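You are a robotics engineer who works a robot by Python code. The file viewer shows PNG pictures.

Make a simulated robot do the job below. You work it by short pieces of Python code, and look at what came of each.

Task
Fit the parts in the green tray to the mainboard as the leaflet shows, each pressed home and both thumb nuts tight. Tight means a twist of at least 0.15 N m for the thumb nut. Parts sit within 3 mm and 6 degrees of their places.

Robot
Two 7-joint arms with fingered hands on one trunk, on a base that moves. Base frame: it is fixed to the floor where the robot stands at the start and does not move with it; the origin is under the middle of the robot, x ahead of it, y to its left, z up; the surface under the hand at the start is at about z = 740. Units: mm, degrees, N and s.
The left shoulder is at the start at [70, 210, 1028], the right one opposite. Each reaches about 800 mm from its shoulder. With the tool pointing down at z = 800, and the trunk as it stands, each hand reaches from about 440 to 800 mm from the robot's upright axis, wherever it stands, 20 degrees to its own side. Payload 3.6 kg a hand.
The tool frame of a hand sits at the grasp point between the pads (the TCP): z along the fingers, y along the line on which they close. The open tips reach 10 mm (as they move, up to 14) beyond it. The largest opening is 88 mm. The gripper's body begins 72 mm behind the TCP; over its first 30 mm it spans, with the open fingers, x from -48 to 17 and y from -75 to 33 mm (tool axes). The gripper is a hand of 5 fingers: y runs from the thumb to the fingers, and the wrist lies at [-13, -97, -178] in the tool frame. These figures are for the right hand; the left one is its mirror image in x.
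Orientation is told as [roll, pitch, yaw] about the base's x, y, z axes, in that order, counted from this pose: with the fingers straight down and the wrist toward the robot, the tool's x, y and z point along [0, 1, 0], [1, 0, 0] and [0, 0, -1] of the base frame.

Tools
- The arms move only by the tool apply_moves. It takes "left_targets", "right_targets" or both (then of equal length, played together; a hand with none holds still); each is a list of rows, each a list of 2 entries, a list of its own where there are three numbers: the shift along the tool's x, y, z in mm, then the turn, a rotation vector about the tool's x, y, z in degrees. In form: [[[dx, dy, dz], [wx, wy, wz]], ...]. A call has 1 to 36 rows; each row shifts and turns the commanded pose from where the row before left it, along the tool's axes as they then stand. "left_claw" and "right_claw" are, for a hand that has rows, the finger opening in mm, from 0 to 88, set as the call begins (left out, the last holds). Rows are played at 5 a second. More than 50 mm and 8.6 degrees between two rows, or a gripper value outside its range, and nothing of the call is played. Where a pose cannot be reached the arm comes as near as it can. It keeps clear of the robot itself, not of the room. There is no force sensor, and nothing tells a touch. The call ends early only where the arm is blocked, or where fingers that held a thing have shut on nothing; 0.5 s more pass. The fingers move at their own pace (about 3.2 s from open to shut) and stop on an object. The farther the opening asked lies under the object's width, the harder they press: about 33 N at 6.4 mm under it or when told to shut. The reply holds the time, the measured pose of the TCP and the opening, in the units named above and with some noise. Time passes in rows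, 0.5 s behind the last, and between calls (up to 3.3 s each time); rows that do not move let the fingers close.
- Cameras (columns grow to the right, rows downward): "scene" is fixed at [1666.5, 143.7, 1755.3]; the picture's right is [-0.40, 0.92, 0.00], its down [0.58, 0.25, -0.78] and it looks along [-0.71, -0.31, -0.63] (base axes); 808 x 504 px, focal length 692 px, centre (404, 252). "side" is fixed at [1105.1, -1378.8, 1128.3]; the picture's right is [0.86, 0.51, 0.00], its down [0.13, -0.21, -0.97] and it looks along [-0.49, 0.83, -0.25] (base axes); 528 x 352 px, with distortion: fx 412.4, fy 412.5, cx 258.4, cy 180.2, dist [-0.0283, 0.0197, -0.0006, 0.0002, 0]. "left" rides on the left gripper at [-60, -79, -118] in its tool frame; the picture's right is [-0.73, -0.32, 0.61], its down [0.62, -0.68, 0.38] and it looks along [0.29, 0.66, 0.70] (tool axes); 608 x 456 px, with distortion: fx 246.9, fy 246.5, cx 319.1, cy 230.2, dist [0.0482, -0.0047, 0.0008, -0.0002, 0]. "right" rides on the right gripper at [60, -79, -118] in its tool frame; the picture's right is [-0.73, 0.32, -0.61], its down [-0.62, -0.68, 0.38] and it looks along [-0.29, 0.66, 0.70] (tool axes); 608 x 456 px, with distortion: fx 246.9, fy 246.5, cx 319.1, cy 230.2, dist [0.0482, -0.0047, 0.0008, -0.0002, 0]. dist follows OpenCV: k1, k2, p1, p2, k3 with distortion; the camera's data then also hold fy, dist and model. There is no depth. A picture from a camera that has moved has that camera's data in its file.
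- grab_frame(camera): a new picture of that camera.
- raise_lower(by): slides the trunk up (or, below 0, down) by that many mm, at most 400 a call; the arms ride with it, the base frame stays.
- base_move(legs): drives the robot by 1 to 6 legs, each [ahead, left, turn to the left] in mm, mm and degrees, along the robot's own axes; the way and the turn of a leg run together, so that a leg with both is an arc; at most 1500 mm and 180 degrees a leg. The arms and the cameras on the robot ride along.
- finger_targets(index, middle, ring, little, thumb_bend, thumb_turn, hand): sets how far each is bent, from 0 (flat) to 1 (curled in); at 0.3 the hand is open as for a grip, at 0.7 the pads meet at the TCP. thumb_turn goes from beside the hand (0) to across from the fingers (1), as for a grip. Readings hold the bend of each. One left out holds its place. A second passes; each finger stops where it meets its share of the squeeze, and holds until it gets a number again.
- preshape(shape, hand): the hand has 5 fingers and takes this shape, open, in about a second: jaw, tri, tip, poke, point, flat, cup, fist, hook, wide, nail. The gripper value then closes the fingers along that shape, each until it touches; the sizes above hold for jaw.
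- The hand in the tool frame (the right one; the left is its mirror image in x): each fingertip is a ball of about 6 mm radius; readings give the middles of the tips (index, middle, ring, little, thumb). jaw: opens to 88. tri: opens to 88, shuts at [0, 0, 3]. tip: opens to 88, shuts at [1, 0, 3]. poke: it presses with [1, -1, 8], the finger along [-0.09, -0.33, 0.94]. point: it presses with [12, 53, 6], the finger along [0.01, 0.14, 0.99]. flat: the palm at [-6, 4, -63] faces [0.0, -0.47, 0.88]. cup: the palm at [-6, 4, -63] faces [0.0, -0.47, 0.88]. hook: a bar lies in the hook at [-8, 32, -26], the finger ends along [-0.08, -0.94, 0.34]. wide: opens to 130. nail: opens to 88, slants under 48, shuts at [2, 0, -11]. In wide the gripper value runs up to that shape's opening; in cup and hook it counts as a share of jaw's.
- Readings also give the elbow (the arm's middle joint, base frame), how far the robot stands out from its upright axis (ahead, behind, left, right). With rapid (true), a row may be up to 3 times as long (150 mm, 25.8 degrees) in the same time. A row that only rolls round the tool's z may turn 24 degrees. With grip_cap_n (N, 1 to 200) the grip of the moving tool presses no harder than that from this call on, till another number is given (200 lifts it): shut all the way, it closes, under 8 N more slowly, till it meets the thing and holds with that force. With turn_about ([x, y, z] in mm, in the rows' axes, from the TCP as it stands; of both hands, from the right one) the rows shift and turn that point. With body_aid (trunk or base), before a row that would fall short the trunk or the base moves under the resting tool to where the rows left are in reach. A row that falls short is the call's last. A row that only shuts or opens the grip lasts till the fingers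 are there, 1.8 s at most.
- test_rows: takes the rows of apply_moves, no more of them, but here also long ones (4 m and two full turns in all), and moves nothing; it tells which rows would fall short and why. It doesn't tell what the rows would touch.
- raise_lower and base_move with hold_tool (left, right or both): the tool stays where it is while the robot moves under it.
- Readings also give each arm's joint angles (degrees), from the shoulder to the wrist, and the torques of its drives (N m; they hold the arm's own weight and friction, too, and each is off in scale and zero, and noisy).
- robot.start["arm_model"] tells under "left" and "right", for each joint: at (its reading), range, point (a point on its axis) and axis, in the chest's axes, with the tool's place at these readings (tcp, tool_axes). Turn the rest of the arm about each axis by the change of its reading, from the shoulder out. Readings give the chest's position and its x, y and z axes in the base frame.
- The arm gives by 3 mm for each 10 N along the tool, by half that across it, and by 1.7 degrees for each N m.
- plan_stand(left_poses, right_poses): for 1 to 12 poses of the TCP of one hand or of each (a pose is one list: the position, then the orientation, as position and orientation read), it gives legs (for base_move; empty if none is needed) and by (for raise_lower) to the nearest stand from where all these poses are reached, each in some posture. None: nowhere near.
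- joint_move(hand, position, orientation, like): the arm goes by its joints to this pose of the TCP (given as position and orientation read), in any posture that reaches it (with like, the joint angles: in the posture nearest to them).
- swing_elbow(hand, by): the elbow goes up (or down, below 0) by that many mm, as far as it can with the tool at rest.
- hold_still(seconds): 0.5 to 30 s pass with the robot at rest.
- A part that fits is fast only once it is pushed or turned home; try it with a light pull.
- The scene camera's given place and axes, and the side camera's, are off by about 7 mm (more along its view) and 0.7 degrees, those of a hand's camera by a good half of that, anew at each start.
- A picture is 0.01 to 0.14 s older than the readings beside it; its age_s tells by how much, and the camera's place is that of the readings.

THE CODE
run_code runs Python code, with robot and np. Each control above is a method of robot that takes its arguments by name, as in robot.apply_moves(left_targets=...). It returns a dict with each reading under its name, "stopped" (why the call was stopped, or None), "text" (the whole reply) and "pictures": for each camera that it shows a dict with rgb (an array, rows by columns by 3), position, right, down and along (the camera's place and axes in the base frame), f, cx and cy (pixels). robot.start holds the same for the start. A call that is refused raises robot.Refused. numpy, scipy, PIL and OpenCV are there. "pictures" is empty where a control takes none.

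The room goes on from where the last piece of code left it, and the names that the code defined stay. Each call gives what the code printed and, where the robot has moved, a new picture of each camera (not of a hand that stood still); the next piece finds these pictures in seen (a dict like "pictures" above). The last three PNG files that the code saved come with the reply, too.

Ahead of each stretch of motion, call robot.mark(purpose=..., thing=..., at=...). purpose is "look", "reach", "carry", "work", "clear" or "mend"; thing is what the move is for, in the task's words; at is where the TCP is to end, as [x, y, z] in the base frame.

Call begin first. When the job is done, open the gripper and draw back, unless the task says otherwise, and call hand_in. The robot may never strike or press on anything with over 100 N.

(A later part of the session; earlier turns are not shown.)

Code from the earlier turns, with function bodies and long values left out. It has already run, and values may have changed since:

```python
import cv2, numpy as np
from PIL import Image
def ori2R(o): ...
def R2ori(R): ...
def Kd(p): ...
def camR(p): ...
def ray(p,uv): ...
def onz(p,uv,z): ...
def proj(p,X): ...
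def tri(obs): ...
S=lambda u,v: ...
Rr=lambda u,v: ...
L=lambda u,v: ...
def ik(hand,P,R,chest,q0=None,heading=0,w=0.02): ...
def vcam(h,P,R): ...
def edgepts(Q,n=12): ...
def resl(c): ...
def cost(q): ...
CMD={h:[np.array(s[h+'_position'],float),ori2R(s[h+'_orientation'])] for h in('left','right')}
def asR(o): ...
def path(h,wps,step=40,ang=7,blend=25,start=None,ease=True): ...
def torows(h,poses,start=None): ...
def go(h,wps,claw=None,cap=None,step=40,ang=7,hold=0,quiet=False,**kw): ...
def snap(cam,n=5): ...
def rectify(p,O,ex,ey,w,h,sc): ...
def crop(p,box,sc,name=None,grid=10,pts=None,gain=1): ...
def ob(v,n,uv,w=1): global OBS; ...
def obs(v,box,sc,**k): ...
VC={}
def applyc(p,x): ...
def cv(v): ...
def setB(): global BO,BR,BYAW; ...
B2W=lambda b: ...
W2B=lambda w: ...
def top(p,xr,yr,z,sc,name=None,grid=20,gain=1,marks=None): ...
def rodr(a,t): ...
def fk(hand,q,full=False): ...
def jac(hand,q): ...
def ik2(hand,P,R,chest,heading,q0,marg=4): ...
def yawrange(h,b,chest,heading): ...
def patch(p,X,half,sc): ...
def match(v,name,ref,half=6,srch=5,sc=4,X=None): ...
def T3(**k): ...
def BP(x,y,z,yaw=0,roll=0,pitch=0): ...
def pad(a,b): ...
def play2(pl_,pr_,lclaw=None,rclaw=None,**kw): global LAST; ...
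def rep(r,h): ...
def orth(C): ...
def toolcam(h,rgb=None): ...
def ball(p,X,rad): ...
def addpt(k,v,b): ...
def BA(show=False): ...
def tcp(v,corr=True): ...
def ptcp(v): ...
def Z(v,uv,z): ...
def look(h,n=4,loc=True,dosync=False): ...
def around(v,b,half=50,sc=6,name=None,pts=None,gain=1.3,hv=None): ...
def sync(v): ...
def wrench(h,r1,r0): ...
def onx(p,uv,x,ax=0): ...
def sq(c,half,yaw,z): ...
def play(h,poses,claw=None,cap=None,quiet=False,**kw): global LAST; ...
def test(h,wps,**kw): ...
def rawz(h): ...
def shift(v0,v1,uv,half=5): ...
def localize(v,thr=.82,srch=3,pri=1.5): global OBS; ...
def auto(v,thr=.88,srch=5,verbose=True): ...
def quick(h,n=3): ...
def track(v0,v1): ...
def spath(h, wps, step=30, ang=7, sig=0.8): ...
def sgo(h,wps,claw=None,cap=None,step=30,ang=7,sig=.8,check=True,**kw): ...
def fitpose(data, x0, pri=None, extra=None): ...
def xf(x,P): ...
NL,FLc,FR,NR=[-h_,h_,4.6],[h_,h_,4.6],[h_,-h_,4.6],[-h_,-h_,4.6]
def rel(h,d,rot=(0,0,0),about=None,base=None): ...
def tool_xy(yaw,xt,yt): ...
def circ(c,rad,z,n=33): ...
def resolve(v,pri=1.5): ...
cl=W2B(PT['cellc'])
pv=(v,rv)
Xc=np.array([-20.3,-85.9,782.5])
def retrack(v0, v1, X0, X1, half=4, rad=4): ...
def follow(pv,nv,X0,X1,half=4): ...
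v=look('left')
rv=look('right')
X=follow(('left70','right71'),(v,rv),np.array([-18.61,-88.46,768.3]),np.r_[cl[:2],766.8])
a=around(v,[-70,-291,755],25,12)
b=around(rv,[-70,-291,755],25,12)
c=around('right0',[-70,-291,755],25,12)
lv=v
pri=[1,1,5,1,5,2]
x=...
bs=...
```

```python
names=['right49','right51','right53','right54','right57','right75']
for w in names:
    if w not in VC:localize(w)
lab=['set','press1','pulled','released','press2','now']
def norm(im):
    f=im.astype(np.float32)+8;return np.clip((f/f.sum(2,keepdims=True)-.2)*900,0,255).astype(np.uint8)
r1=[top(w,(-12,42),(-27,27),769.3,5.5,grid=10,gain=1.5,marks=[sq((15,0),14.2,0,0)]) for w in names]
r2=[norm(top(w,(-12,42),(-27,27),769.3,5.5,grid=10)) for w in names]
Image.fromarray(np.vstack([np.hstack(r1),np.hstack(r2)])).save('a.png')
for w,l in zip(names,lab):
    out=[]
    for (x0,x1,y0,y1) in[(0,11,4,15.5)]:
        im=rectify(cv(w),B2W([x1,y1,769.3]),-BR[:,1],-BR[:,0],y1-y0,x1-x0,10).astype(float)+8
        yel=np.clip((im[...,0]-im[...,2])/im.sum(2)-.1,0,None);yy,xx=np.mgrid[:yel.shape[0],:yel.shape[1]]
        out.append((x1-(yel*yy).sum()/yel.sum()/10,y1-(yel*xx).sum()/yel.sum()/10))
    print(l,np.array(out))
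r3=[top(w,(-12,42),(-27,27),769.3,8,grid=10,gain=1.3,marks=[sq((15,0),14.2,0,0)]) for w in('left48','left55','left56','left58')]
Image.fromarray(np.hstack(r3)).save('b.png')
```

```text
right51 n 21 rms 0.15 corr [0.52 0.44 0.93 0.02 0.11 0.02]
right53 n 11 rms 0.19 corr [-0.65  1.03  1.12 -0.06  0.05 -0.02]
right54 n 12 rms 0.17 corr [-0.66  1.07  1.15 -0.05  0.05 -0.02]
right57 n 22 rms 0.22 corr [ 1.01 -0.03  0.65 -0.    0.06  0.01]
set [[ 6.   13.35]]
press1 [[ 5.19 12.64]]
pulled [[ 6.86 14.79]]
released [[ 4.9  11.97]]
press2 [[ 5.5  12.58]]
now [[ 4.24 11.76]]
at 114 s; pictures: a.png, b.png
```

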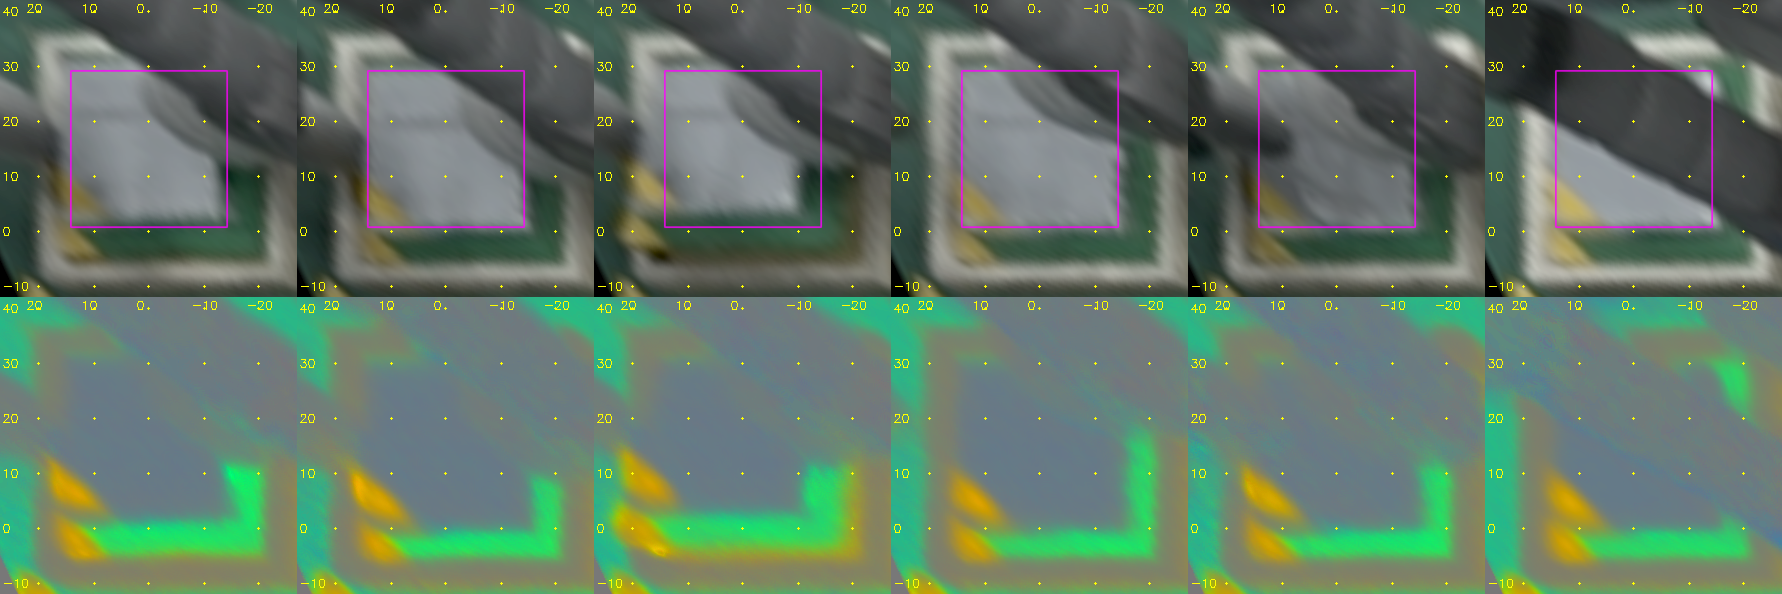

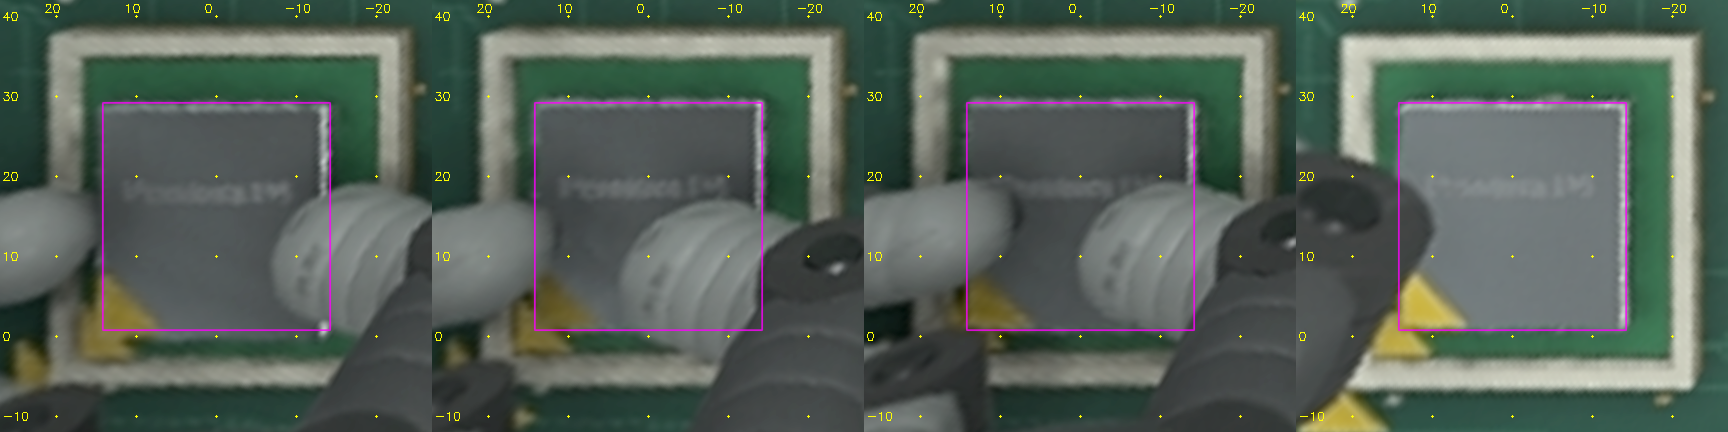

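```python
sync(lv)
robot.mark(purpose='work',thing='processor',at=B2W([16.4,.9,763.5]).tolist())
r=sgo('left',[BP(-14,-80,795,-90),BP(14,-8,795,-90),BP(16.4,.9,788,-90),BP(16.4,.9,772,-90)],claw=27.5,step=[12,18,12,8]);rfree=r
v=look('left');sync(v)
t=np.array(r['left_fingertips']);my=(t[0,1]-2.8+t[4,1]+5)/2;print(my)
r=go('left',[BP(16.4,my*.6,762.6,-90)],step=3.5);wrench('left',r,rfree)
v=look('left');rv=look('right')
Image.fromarray(np.hstack([around(v,[15,0,768],50,8,pts=[sq((15,0),14.2,0,769.3)]),around(rv,[15,0,768],40,10,pts=[sq((15,0),14.2,0,769.3)])])).save('a.png')
```

```text
left t 116.3 stop None B [ 15.83   1.31 771.6 ] ori [  0.     0.   -90.27] gap 28.0 | cmd [ 16.4   0.9 772. ] [  0.   0. -90.]
   q [83.1, 42.3, -105.2, 95.9, 112.2, -42.9, -51.3] tau [12.45, 1.18, 6.65, 0.24, 0.15, 0.3, 0.02] chest [121.7, 3.8, 1085.7] 
   tips [[-1.0, 20.0, -9.7], [6.9, -3.5, -38.5], [21.4, -5.0, -47.5], [31.2, -6.6, -52.0], [-1.5, -20.0, -11.7]]
left76 n 19 rms 0.26 corr [ 0.42  0.24  0.6  -0.08  0.04  0.  ]
left76 raw [ 15.69   1.38 771.67] [ -0.04   0.06 -90.21] minus cmd [-0.71  0.48 -0.33]
left76 vis [ 15.76   1.49 770.8 ] [ -0.03   0.14 -90.17] minus cmd [-0.64  0.59 -1.2 ]
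1.0999999999999996
left t 117.6 stop None B [ 16.62  -0.46 763.8 ] ori [  0.2   -0.4  -90.17] gap 28.2 | cmd [ 16.4    0.66 762.6 ] [  0.   0. -90.]
   q [81.7, 42.0, -104.8, 95.0, 112.2, -42.2, -52.3] tau [12.91, 0.44, 6.17, 0.55, 0.1, 0.4, 0.05] chest [121.7, 3.8, 1085.7] 
   tips [[-1.6, 20.1, -10.9], [6.9, -3.5, -38.5], [21.4, -5.0, -47.5], [31.2, -6.6, -52.0], [-1.5, -20.0, -11.7]]
wrench on tool (tool axes) [ 0.82 -1.46 -0.63 -0.23 -0.24  0.17] | vertical only: F -0.6 at x,y -56.8 -159.6
left77 n 17 rms 0.2 corr [-0.08  0.   -0.18 -0.01  0.02  0.05]
left77 raw [ 16.96   0.28 762.51] [  0.16  -0.39 -90.13] minus cmd [ 0.56 -0.38 -0.09]
left77 vis [ 16.96   0.4  762.67] [  0.18  -0.36 -90.17] minus cmd [ 0.56 -0.26  0.07]
right78 n 8 rms 0.14 corr [ 0.23  1.41  1.21 -0.03  0.04 -0.04]
right78 raw [ -71.43 -288.83  850.39] [-0.1   0.09 29.89] minus cmd [-0.41  1.3   0.71]
right78 vis [ -70.77 -290.22  849.2 ] [-0.16  0.09 29.88] minus cmd [ 0.26 -0.09 -0.48]
left77 box (np.float64(261.0), np.float64(223.0)) scale 8
right78 box (np.float64(155.0), np.float64(-11.0)) scale 10
at 118 s; pictures: scene, left, side, a.png
```

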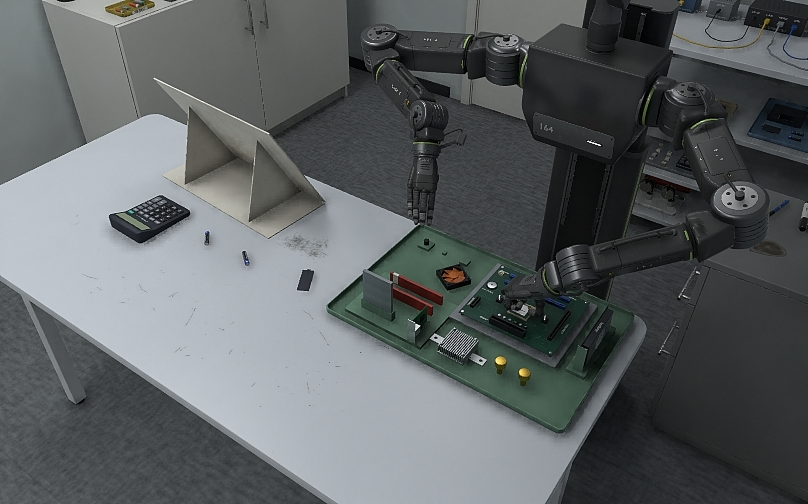

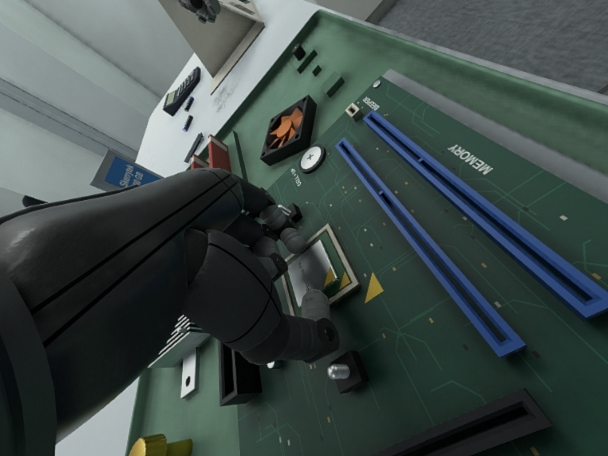

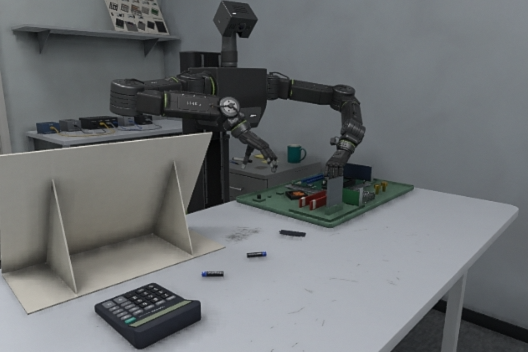

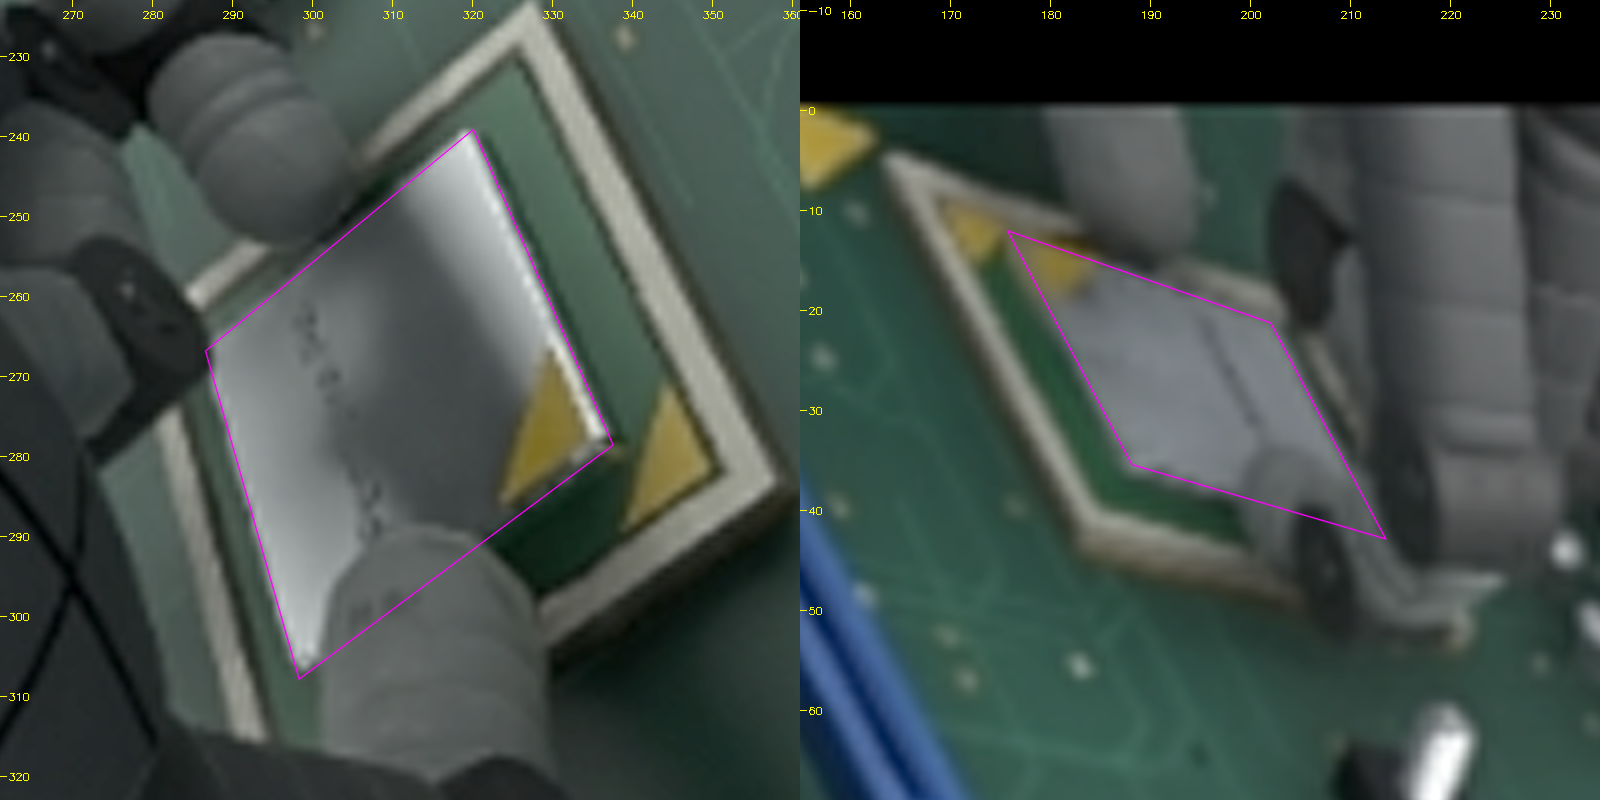

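```python
pv=(v,rv);Xy=np.array([4.,11,769.3])
r=play('left',[rel('left',(-.3,0,-1.5))]*4,claw=15,cap=3);print(r['left_bend'])
v=look('left');rv=look('right');follow(pv,(v,rv),Xy,Xy,5)
a=around(v,[15,0,768],50,8,pts=[sq((15,0),14.2,0,769.3)])
r=play('left',[rel('left',(0,0,d)) for d in(1.5,2.7,3.8)]);wrench('left',r,rfree)
v=look('left');rv=look('right');follow(pv,(v,rv),Xy,Xy,5)
Image.fromarray(np.hstack([a,around(v,[15,0,768],50,8,pts=[sq((15,0),14.2,0,769.3)])])).save('a.png');around(rv,[15,0,768],40,10,'b.png',pts=[sq((15,0),14.2,0,769.3)])
```

```text
left t 118.6 stop None B [ 16.8   -0.32 763.6 ] ori [  0.2   -0.4  -90.17] gap 25.0 | cmd [ 16.1    0.66 761.1 ] [  0.   0. -90.]
   q [81.6, 42.0, -104.8, 94.8, 112.2, -42.2, -52.5] tau [11.48, 1.05, 5.59, -0.13, -0.06, 0.25, -0.01] chest [121.3, 3.9, 1085.7] 
   tips [[-1.9, 18.4, -11.0], [7.6, -2.7, -43.7], [21.3, -5.6, -49.2], [30.9, -7.3, -54.9], [-2.3, -19.1, -11.7]]
[0.7, 0.96, 0.97, 0.98, 0.5, 1.0]
left79 n 18 rms 0.28 corr [-0.13 -0.1  -0.13  0.    0.02  0.05]
left79 raw [ 17.08   0.44 762.29] [  0.21  -0.41 -90.15] minus cmd [ 0.98 -0.22  1.19]
left79 vis [ 17.06   0.42 762.49] [  0.23  -0.39 -90.2 ] minus cmd [ 0.96 -0.24  1.39]
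right80 n 8 rms 0.11 corr [ 0.29  1.43  1.19 -0.02  0.03 -0.05]
right80 raw [ -71.61 -288.86  850.39] [-0.1   0.08 29.89] minus cmd [-0.59  1.27  0.71]
right80 vis [ -70.93 -290.27  849.26] [-0.16  0.09 29.9 ] minus cmd [ 0.09 -0.14 -0.42]
part at [  4.23  11.17 769.33] err 0.5 ncc [0.98, 0.95]
left79 box (np.float64(261.0), np.float64(222.0)) scale 8
left t 119.6 stop None B [ 15.88   0.6  765.9 ] ori [  0.1   -0.4  -90.07] gap 24.6 | cmd [ 16.1    0.66 764.9 ] [  0.   0. -90.]
   q [82.0, 42.2, -104.7, 95.3, 112.0, -42.5, -52.0] tau [13.01, 1.63, 6.47, 0.55, 0.09, 0.26, 0.05] chest [121.8, 3.7, 1085.6] 
   tips [[-2.1, 17.8, -10.1], [6.5, -4.0, -44.2], [21.4, -4.8, -50.6], [29.2, -5.4, -55.1], [-2.3, -19.1, -11.7]]
wrench on tool (tool axes) [ 2.82  1.25  1.42 -0.04 -0.54  0.34] | vertical only: F 0.4 at x,y -11.8 -319.0
left81 n 18 rms 0.22 corr [-0.3   0.35 -0.01 -0.05  0.03  0.09]
left81 raw [ 16.16   0.31 765.49] [  0.12  -0.41 -90.12] minus cmd [ 0.06 -0.35  0.59]
left81 vis [ 16.65   0.58 765.49] [  0.17  -0.33 -90.16] minus cmd [ 0.55 -0.08  0.59]
right82 n 10 rms 0.14 corr [ 0.22  1.45  1.28 -0.01  0.05 -0.04]
right82 raw [ -71.4  -288.91  850.39] [-0.09  0.08 29.89] minus cmd [-0.37  1.22  0.71]
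right82 vis [ -70.66 -290.29  849.16] [-0.16  0.07 29.89] minus cmd [ 0.36 -0.16 -0.52]
part at [  3.56  11.5  770.2 ] err 0.3 ncc [0.92, 0.82]
left81 box (np.float64(264.0), np.float64(224.0)) scale 8
right82 box (np.float64(155.0), np.float64(-11.0)) scale 10
at 120 s; pictures: scene, left, side, a.png, b.png
```

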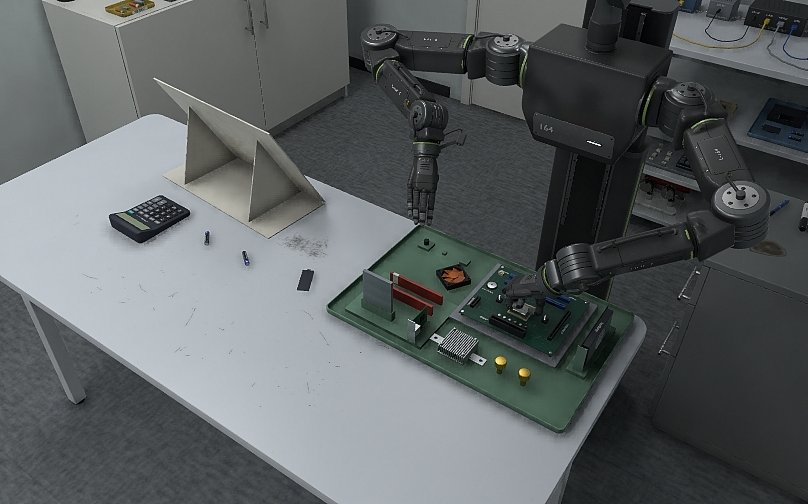

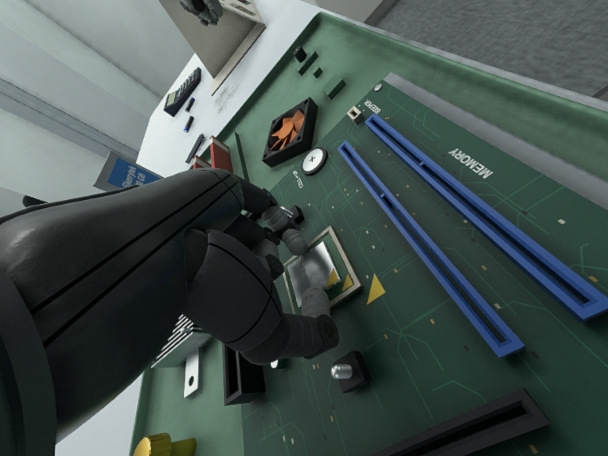

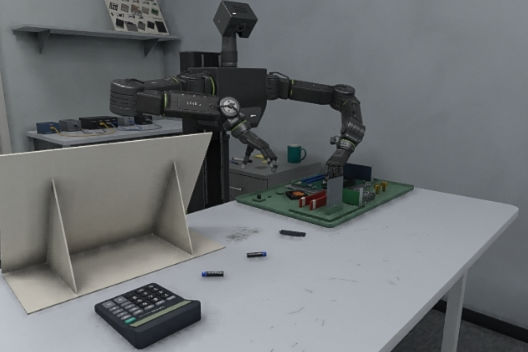

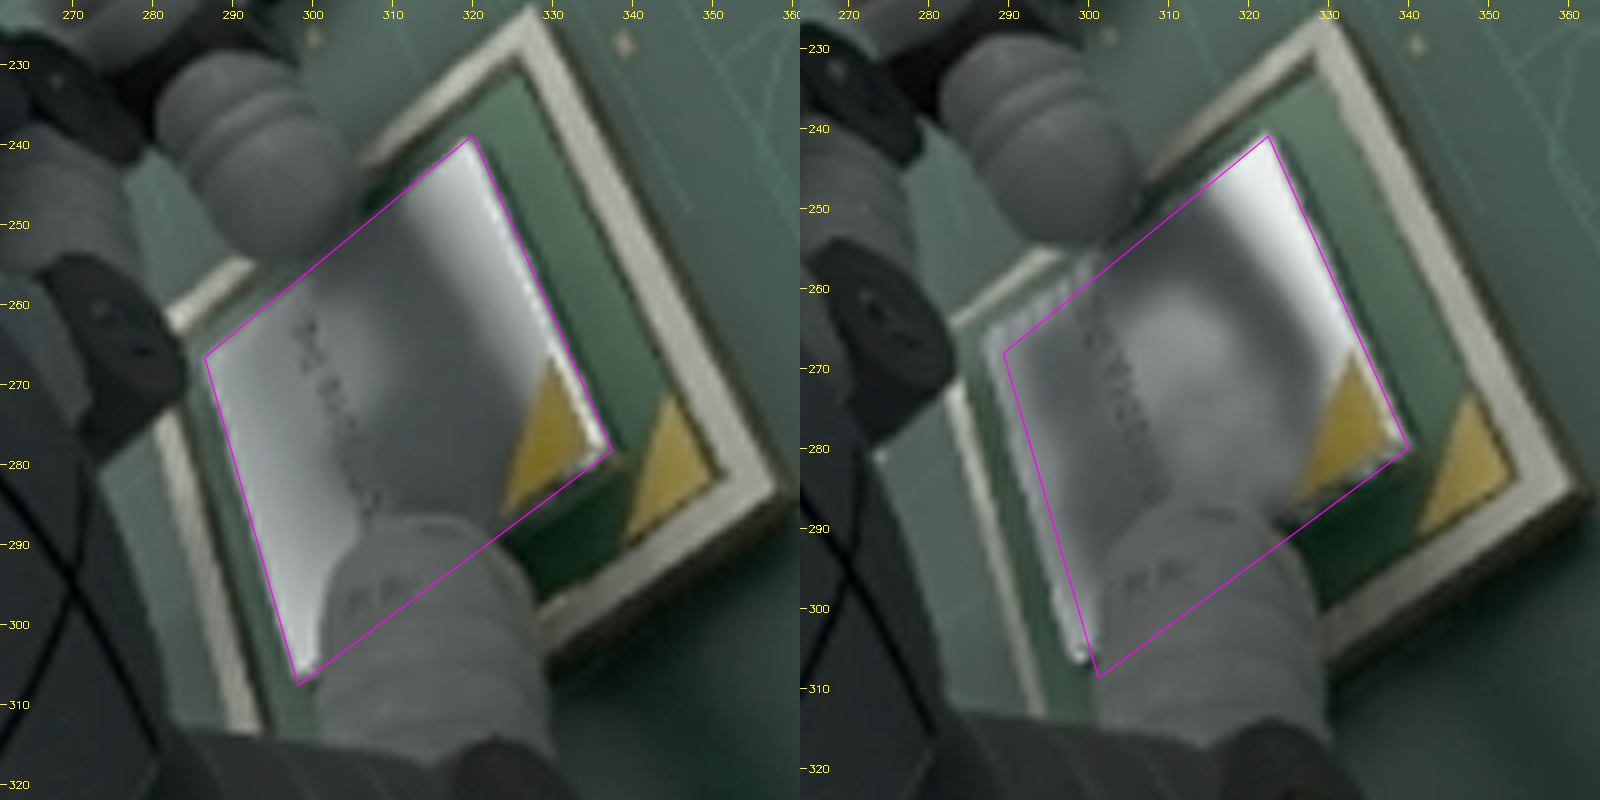

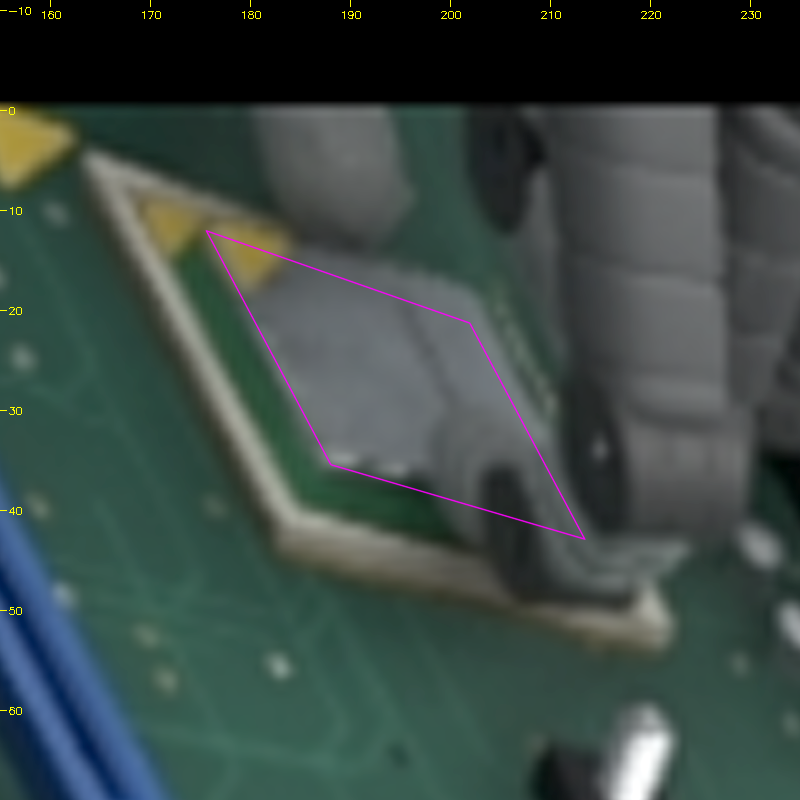

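```python
r=play('left',[rel('left',(0,0,d)) for d in(2,5,8,10)]);rfree=r
v=look('left');rv=look('right');sv=look('scene')
a=around(v,[15,0,776],50,8);b=around(rv,[15,0,776],40,10,gain=1.3)
Image.fromarray(np.hstack([a,b])).save('a.png');around(sv,[15,0,775],28,14,'b.png')
```

```text
left t 120.8 stop None B [ 14.96   0.61 775.5 ] ori [  0.2   -0.4  -90.17] gap 24.6 | cmd [ 16.1    0.66 774.9 ] [  0.   0. -90.]
   q [83.0, 42.8, -104.3, 96.4, 112.0, -43.3, -51.0] tau [13.05, 1.41, 6.86, 0.52, 0.21, 0.28, 0.07] chest [121.8, 3.8, 1085.7] 
   tips [[-2.1, 17.8, -10.1], [6.5, -4.0, -44.2], [21.4, -4.8, -50.6], [29.2, -5.4, -55.1], [-2.3, -19.1, -11.7]]
left83 n 23 rms 0.29 corr [-0.61  0.04 -0.38 -0.    0.03  0.05]
left83 raw [ 15.64   0.81 774.64] [  0.18  -0.33 -90.16] minus cmd [-0.46  0.15 -0.26]
left83 vis [ 15.97   0.92 775.23] [  0.2   -0.29 -90.21] minus cmd [-0.13  0.26  0.33]
right84 n 9 rms 0.15 corr [ 0.21  1.45  1.3  -0.02  0.04 -0.04]
right84 raw [ -71.43 -288.83  850.38] [-0.1   0.09 29.89] minus cmd [-0.41  1.3   0.7 ]
right84 vis [ -70.71 -290.21  849.12] [-0.16  0.09 29.89] minus cmd [ 0.31 -0.09 -0.56]
left83 box (np.float64(265.0), np.float64(225.0)) scale 8
right84 box (np.float64(157.0), np.float64(-18.0)) scale 10
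scene85 box (np.float64(494.0), np.float64(279.0)) scale 14
at 121 s; pictures: scene, left, side, a.png, b.png
```

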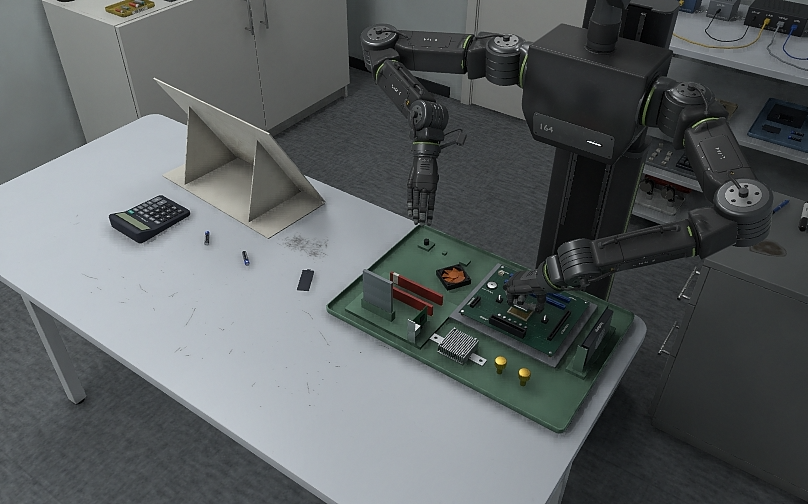

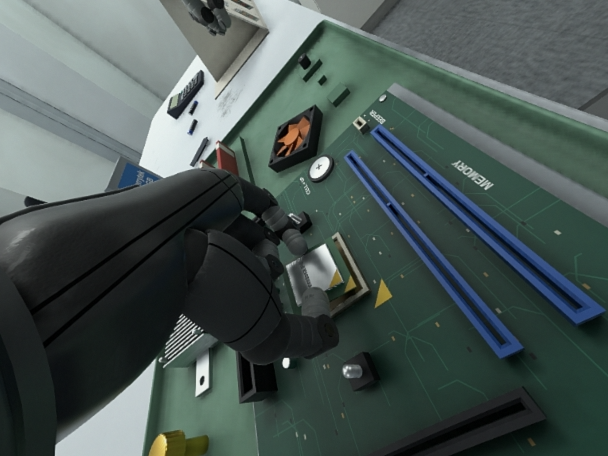

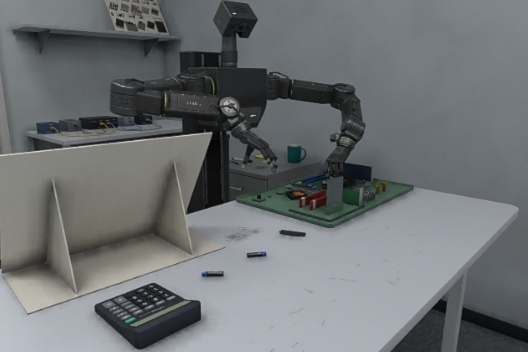

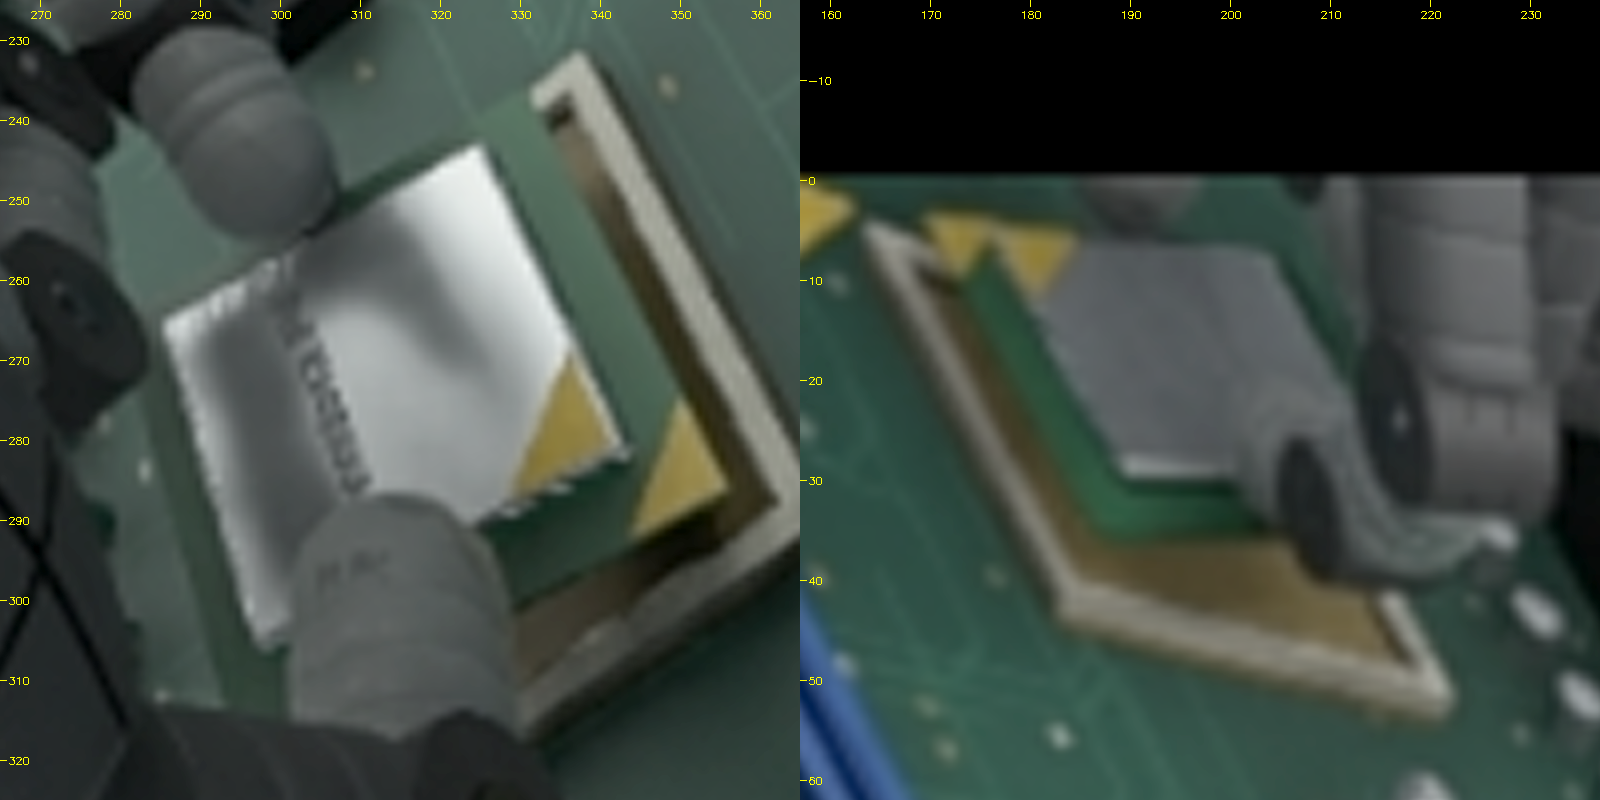

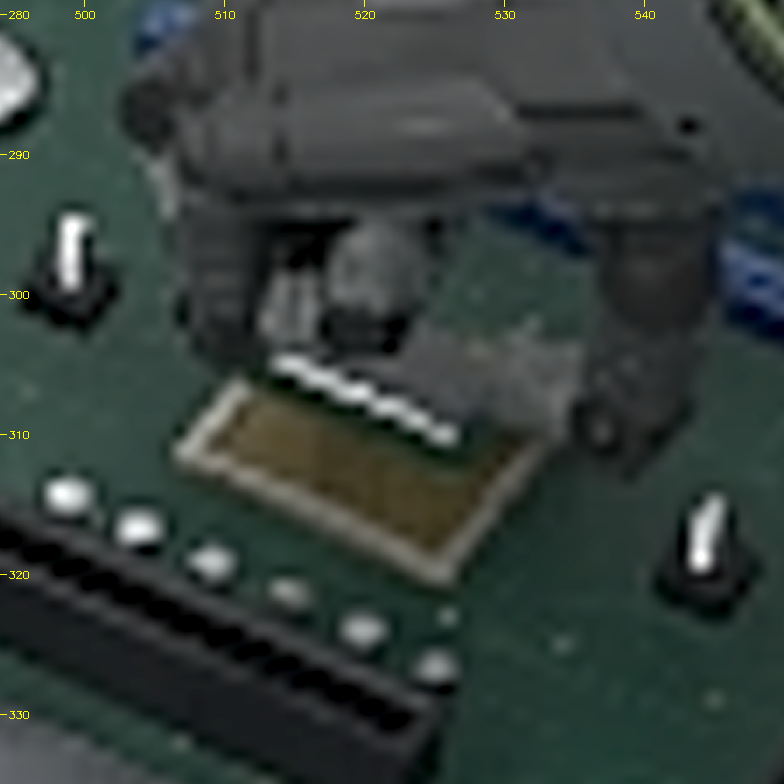

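```python
x=fitpose([(v,FR,(285.1,265)),(v,NR,(325,242.8)),(v,NL,(343.8,281.6)),(v,FLc,(297.6,306)),(v,[-18.7,18.7,1.6],(356,286)),(rv,NL,(176.2,3.8)),(rv,FLc,(203.3,6.7)),(rv,NR,(188.8,28)),(rv,[-18.7,18.7,1.6],(168.8,3.2),.6),(sv,FR,(513.4,304.5),.5),(sv,FLc,(526.6,310.2),.5)],[15,0,775,0,-12,0])
print(xf(x,sq((0,0),18.7,0,0)));pivot=xf(x,[0,0,3.7]);print(pivot)
e=np.array([14.9,0])-pivot[:2];assert np.abs(e).max()<2
P1=W2B(tcp(v)[0]);dz=x[2]-765.7
r=play('left',[rel('left',(*e,-d),(0,0,-x[5]*.7)) for d in(.5,2,5,dz-1.5,dz)]);wrench('left',r,rfree)
v=look('left');rv=look('right');print(W2B(tcp(v)[0])-P1,e)
a=around(v,[15,0,768],50,8,pts=[sq((15,0),14.2,0,769.3)]);b=around(rv,[15,0,768],40,10,gain=1.3,pts=[sq((15,0),14.2,0,769.3)])
Image.fromarray(np.hstack([a,b])).save('a.png')
```

```text
pose [ 14.69   0.67 775.95  -0.31 -15.52   0.55] sd [0.14 0.15 0.17 0.68 0.66 0.35] 
res [[-0.0, 0.2], [0.2, -0.4], [-0.3, -0.6], [-0.3, 0.5], [0.2, 0.2], [-0.6, 0.3], [0.1, -0.0], [-0.2, 0.0], [0.2, -0.1], [0.1, -0.1], [-0.2, -0.1]]
[[ 32.55  19.54 780.86]
 [ -3.48  19.2  770.85]
 [ -3.18 -18.2  771.04]
 [ 32.86 -17.86 781.05]
 [ 32.55  19.54 780.86]]
[ 13.7    0.68 779.52]
left t 122.1 stop None B [ 16.73  -0.95 765.5 ] ori [  0.2   -0.4  -90.17] gap 24.5 | cmd [ 17.3   -0.02 764.65] [  0.     0.   -90.38]
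   q [81.6, 42.0, -104.1, 94.8, 111.9, -42.9, -52.0] tau [12.26, 0.01, 6.52, 1.01, 0.21, 0.51, 0.08] chest [121.9, 3.9, 1085.7] 
   tips [[-2.0, 17.2, -11.4], [6.5, -4.0, -44.2], [21.4, -4.8, -50.6], [29.2, -5.4, -55.1], [-2.3, -19.1, -11.7]]
wrench on tool (tool axes) [-0.03 -3.38 -2.41 -0.23 -0.11  0.08] | vertical only: F -1.8 at x,y -33.4 -214.2
left86 n 19 rms 0.28 corr [-0.48 -0.06 -0.89 -0.02  0.01  0.08]
left86 raw [ 18.37  -0.51 764.68] [  0.1   -0.34 -90.13] minus cmd [ 1.07 -0.49  0.03]
left86 vis [ 18.47  -0.09 765.62] [  0.16  -0.3  -90.18] minus cmd [ 1.17 -0.07  0.97]
right87 n 7 rms 0.14 corr [ 0.26  1.54  1.19 -0.01  0.04 -0.04]
right87 raw [ -71.36 -288.72  850.38] [-0.1   0.09 29.89] minus cmd [-0.34  1.41  0.7 ]
right87 vis [ -70.7  -290.18  849.2 ] [-0.16  0.08 29.9 ] minus cmd [ 0.32 -0.05 -0.48]
[ 2.5  -1.02 -9.62] [ 1.2  -0.68]
left86 box (np.float64(266.0), np.float64(223.0)) scale 8
right87 box (np.float64(155.0), np.float64(-11.0)) scale 10
at 122 s; pictures: scene, left, side, a.png
```

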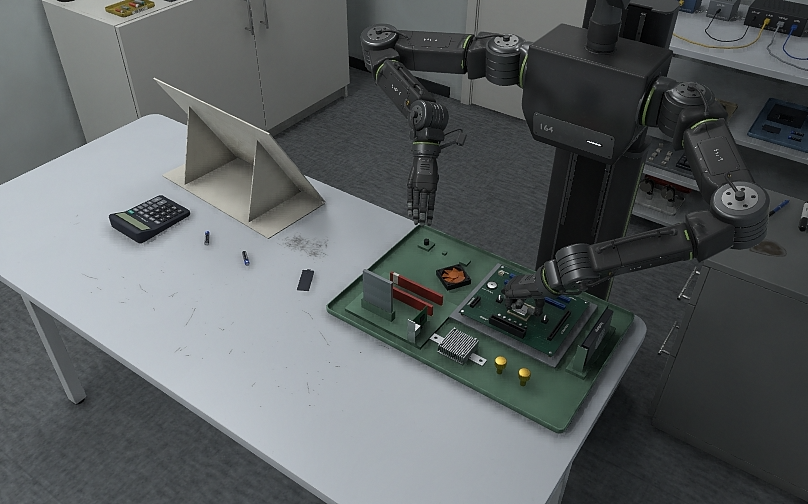

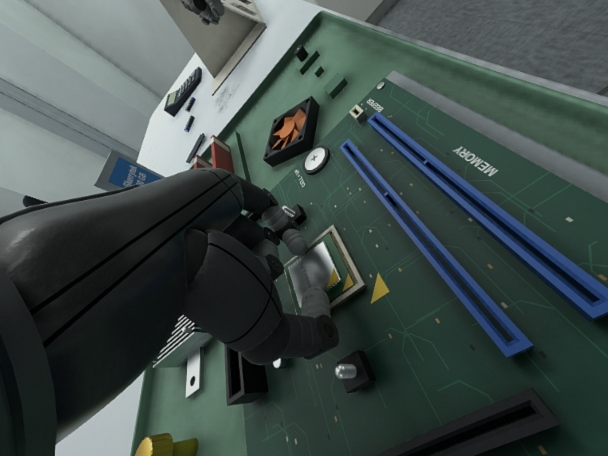

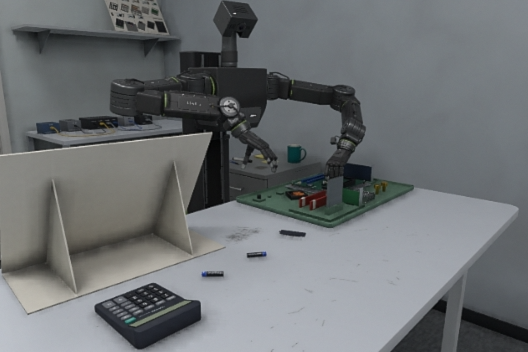

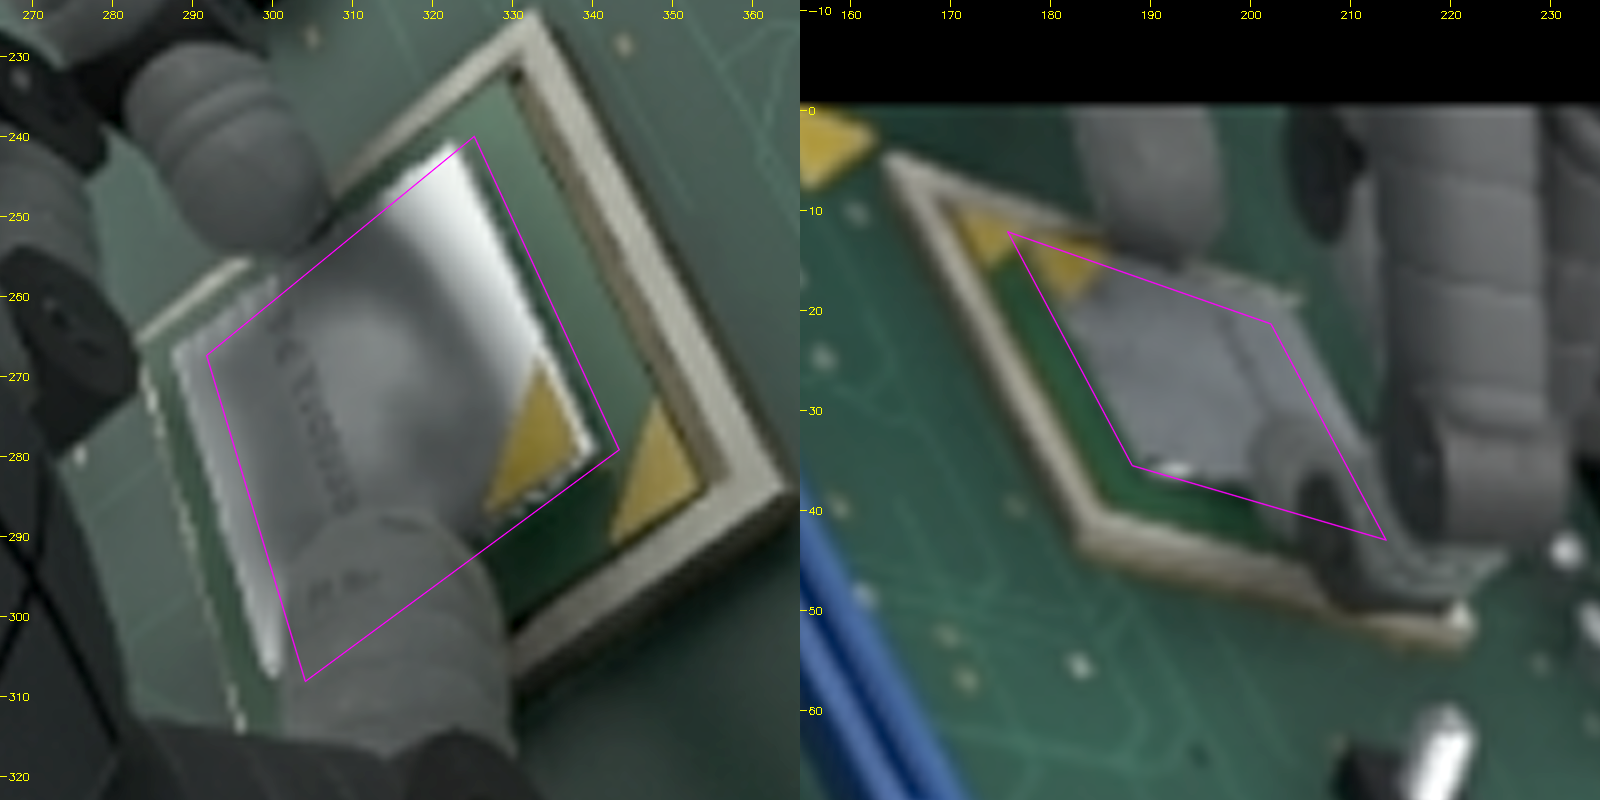

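```python
r=play('left',[rel('left',(-1.6,0,0)),rel('left',(-1.6,0,-.3))]);wrench('left',r,rfree)
v=look('left');rv=look('right');print(W2B(tcp(v)[0])-P1)
def cpuview(name):
    a=around(v,[15,0,768],50,8,pts=[sq((15,0),14.2,0,769.3)]);b=around(rv,[15,0,768],40,10,gain=1.3,pts=[sq((15,0),14.2,0,769.3)])
    Image.fromarray(np.hstack([a,b])).save(name)
cpuview('a.png')
```

```text
left t 122.9 stop None B [ 17.32   0.1  764.7 ] ori [  0.1   -0.4  -90.17] gap 24.5 | cmd [ 15.7   -0.02 764.35] [  0.     0.   -90.38]
   q [81.5, 42.2, -104.1, 95.1, 111.7, -42.8, -51.9] tau [12.32, 0.54, 6.83, 0.01, 0.22, 0.28, 0.0] chest [121.8, 3.7, 1085.6] 
   tips [[-2.0, 17.2, -11.4], [6.5, -4.0, -44.2], [21.4, -4.8, -50.6], [29.2, -5.4, -55.1], [-2.3, -19.0, -10.9]]
wrench on tool (tool axes) [-4.53 -2.18 -2.63 -0.06  0.84 -0.56] | vertical only: F -1.0 at x,y -31.2 -118.2
left88 n 19 rms 0.29 corr [-0.87  0.18  0.97 -0.06  0.06  0.06]
left88 raw [ 15.99   0.79 765.32] [  0.16  -0.47 -90.19] minus cmd [0.29 0.81 0.97]
left88 vis [ 17.02   0.15 765.01] [  0.18  -0.38 -90.22] minus cmd [1.32 0.18 0.66]
right89 n 8 rms 0.13 corr [ 0.24  1.37  1.25 -0.03  0.04 -0.03]
right89 raw [ -71.51 -288.95  850.38] [-0.1   0.09 29.88] minus cmd [-0.49  1.18  0.7 ]
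right89 vis [ -70.81 -290.31  849.18] [-0.15  0.1  29.87] minus cmd [ 0.21 -0.18 -0.5 ]
[  1.05  -0.77 -10.23]
left88 box (np.float64(264.0), np.float64(224.0)) scale 8
right89 box (np.float64(155.0), np.float64(-11.0)) scale 10
at 123 s; pictures: scene, side, a.png
```

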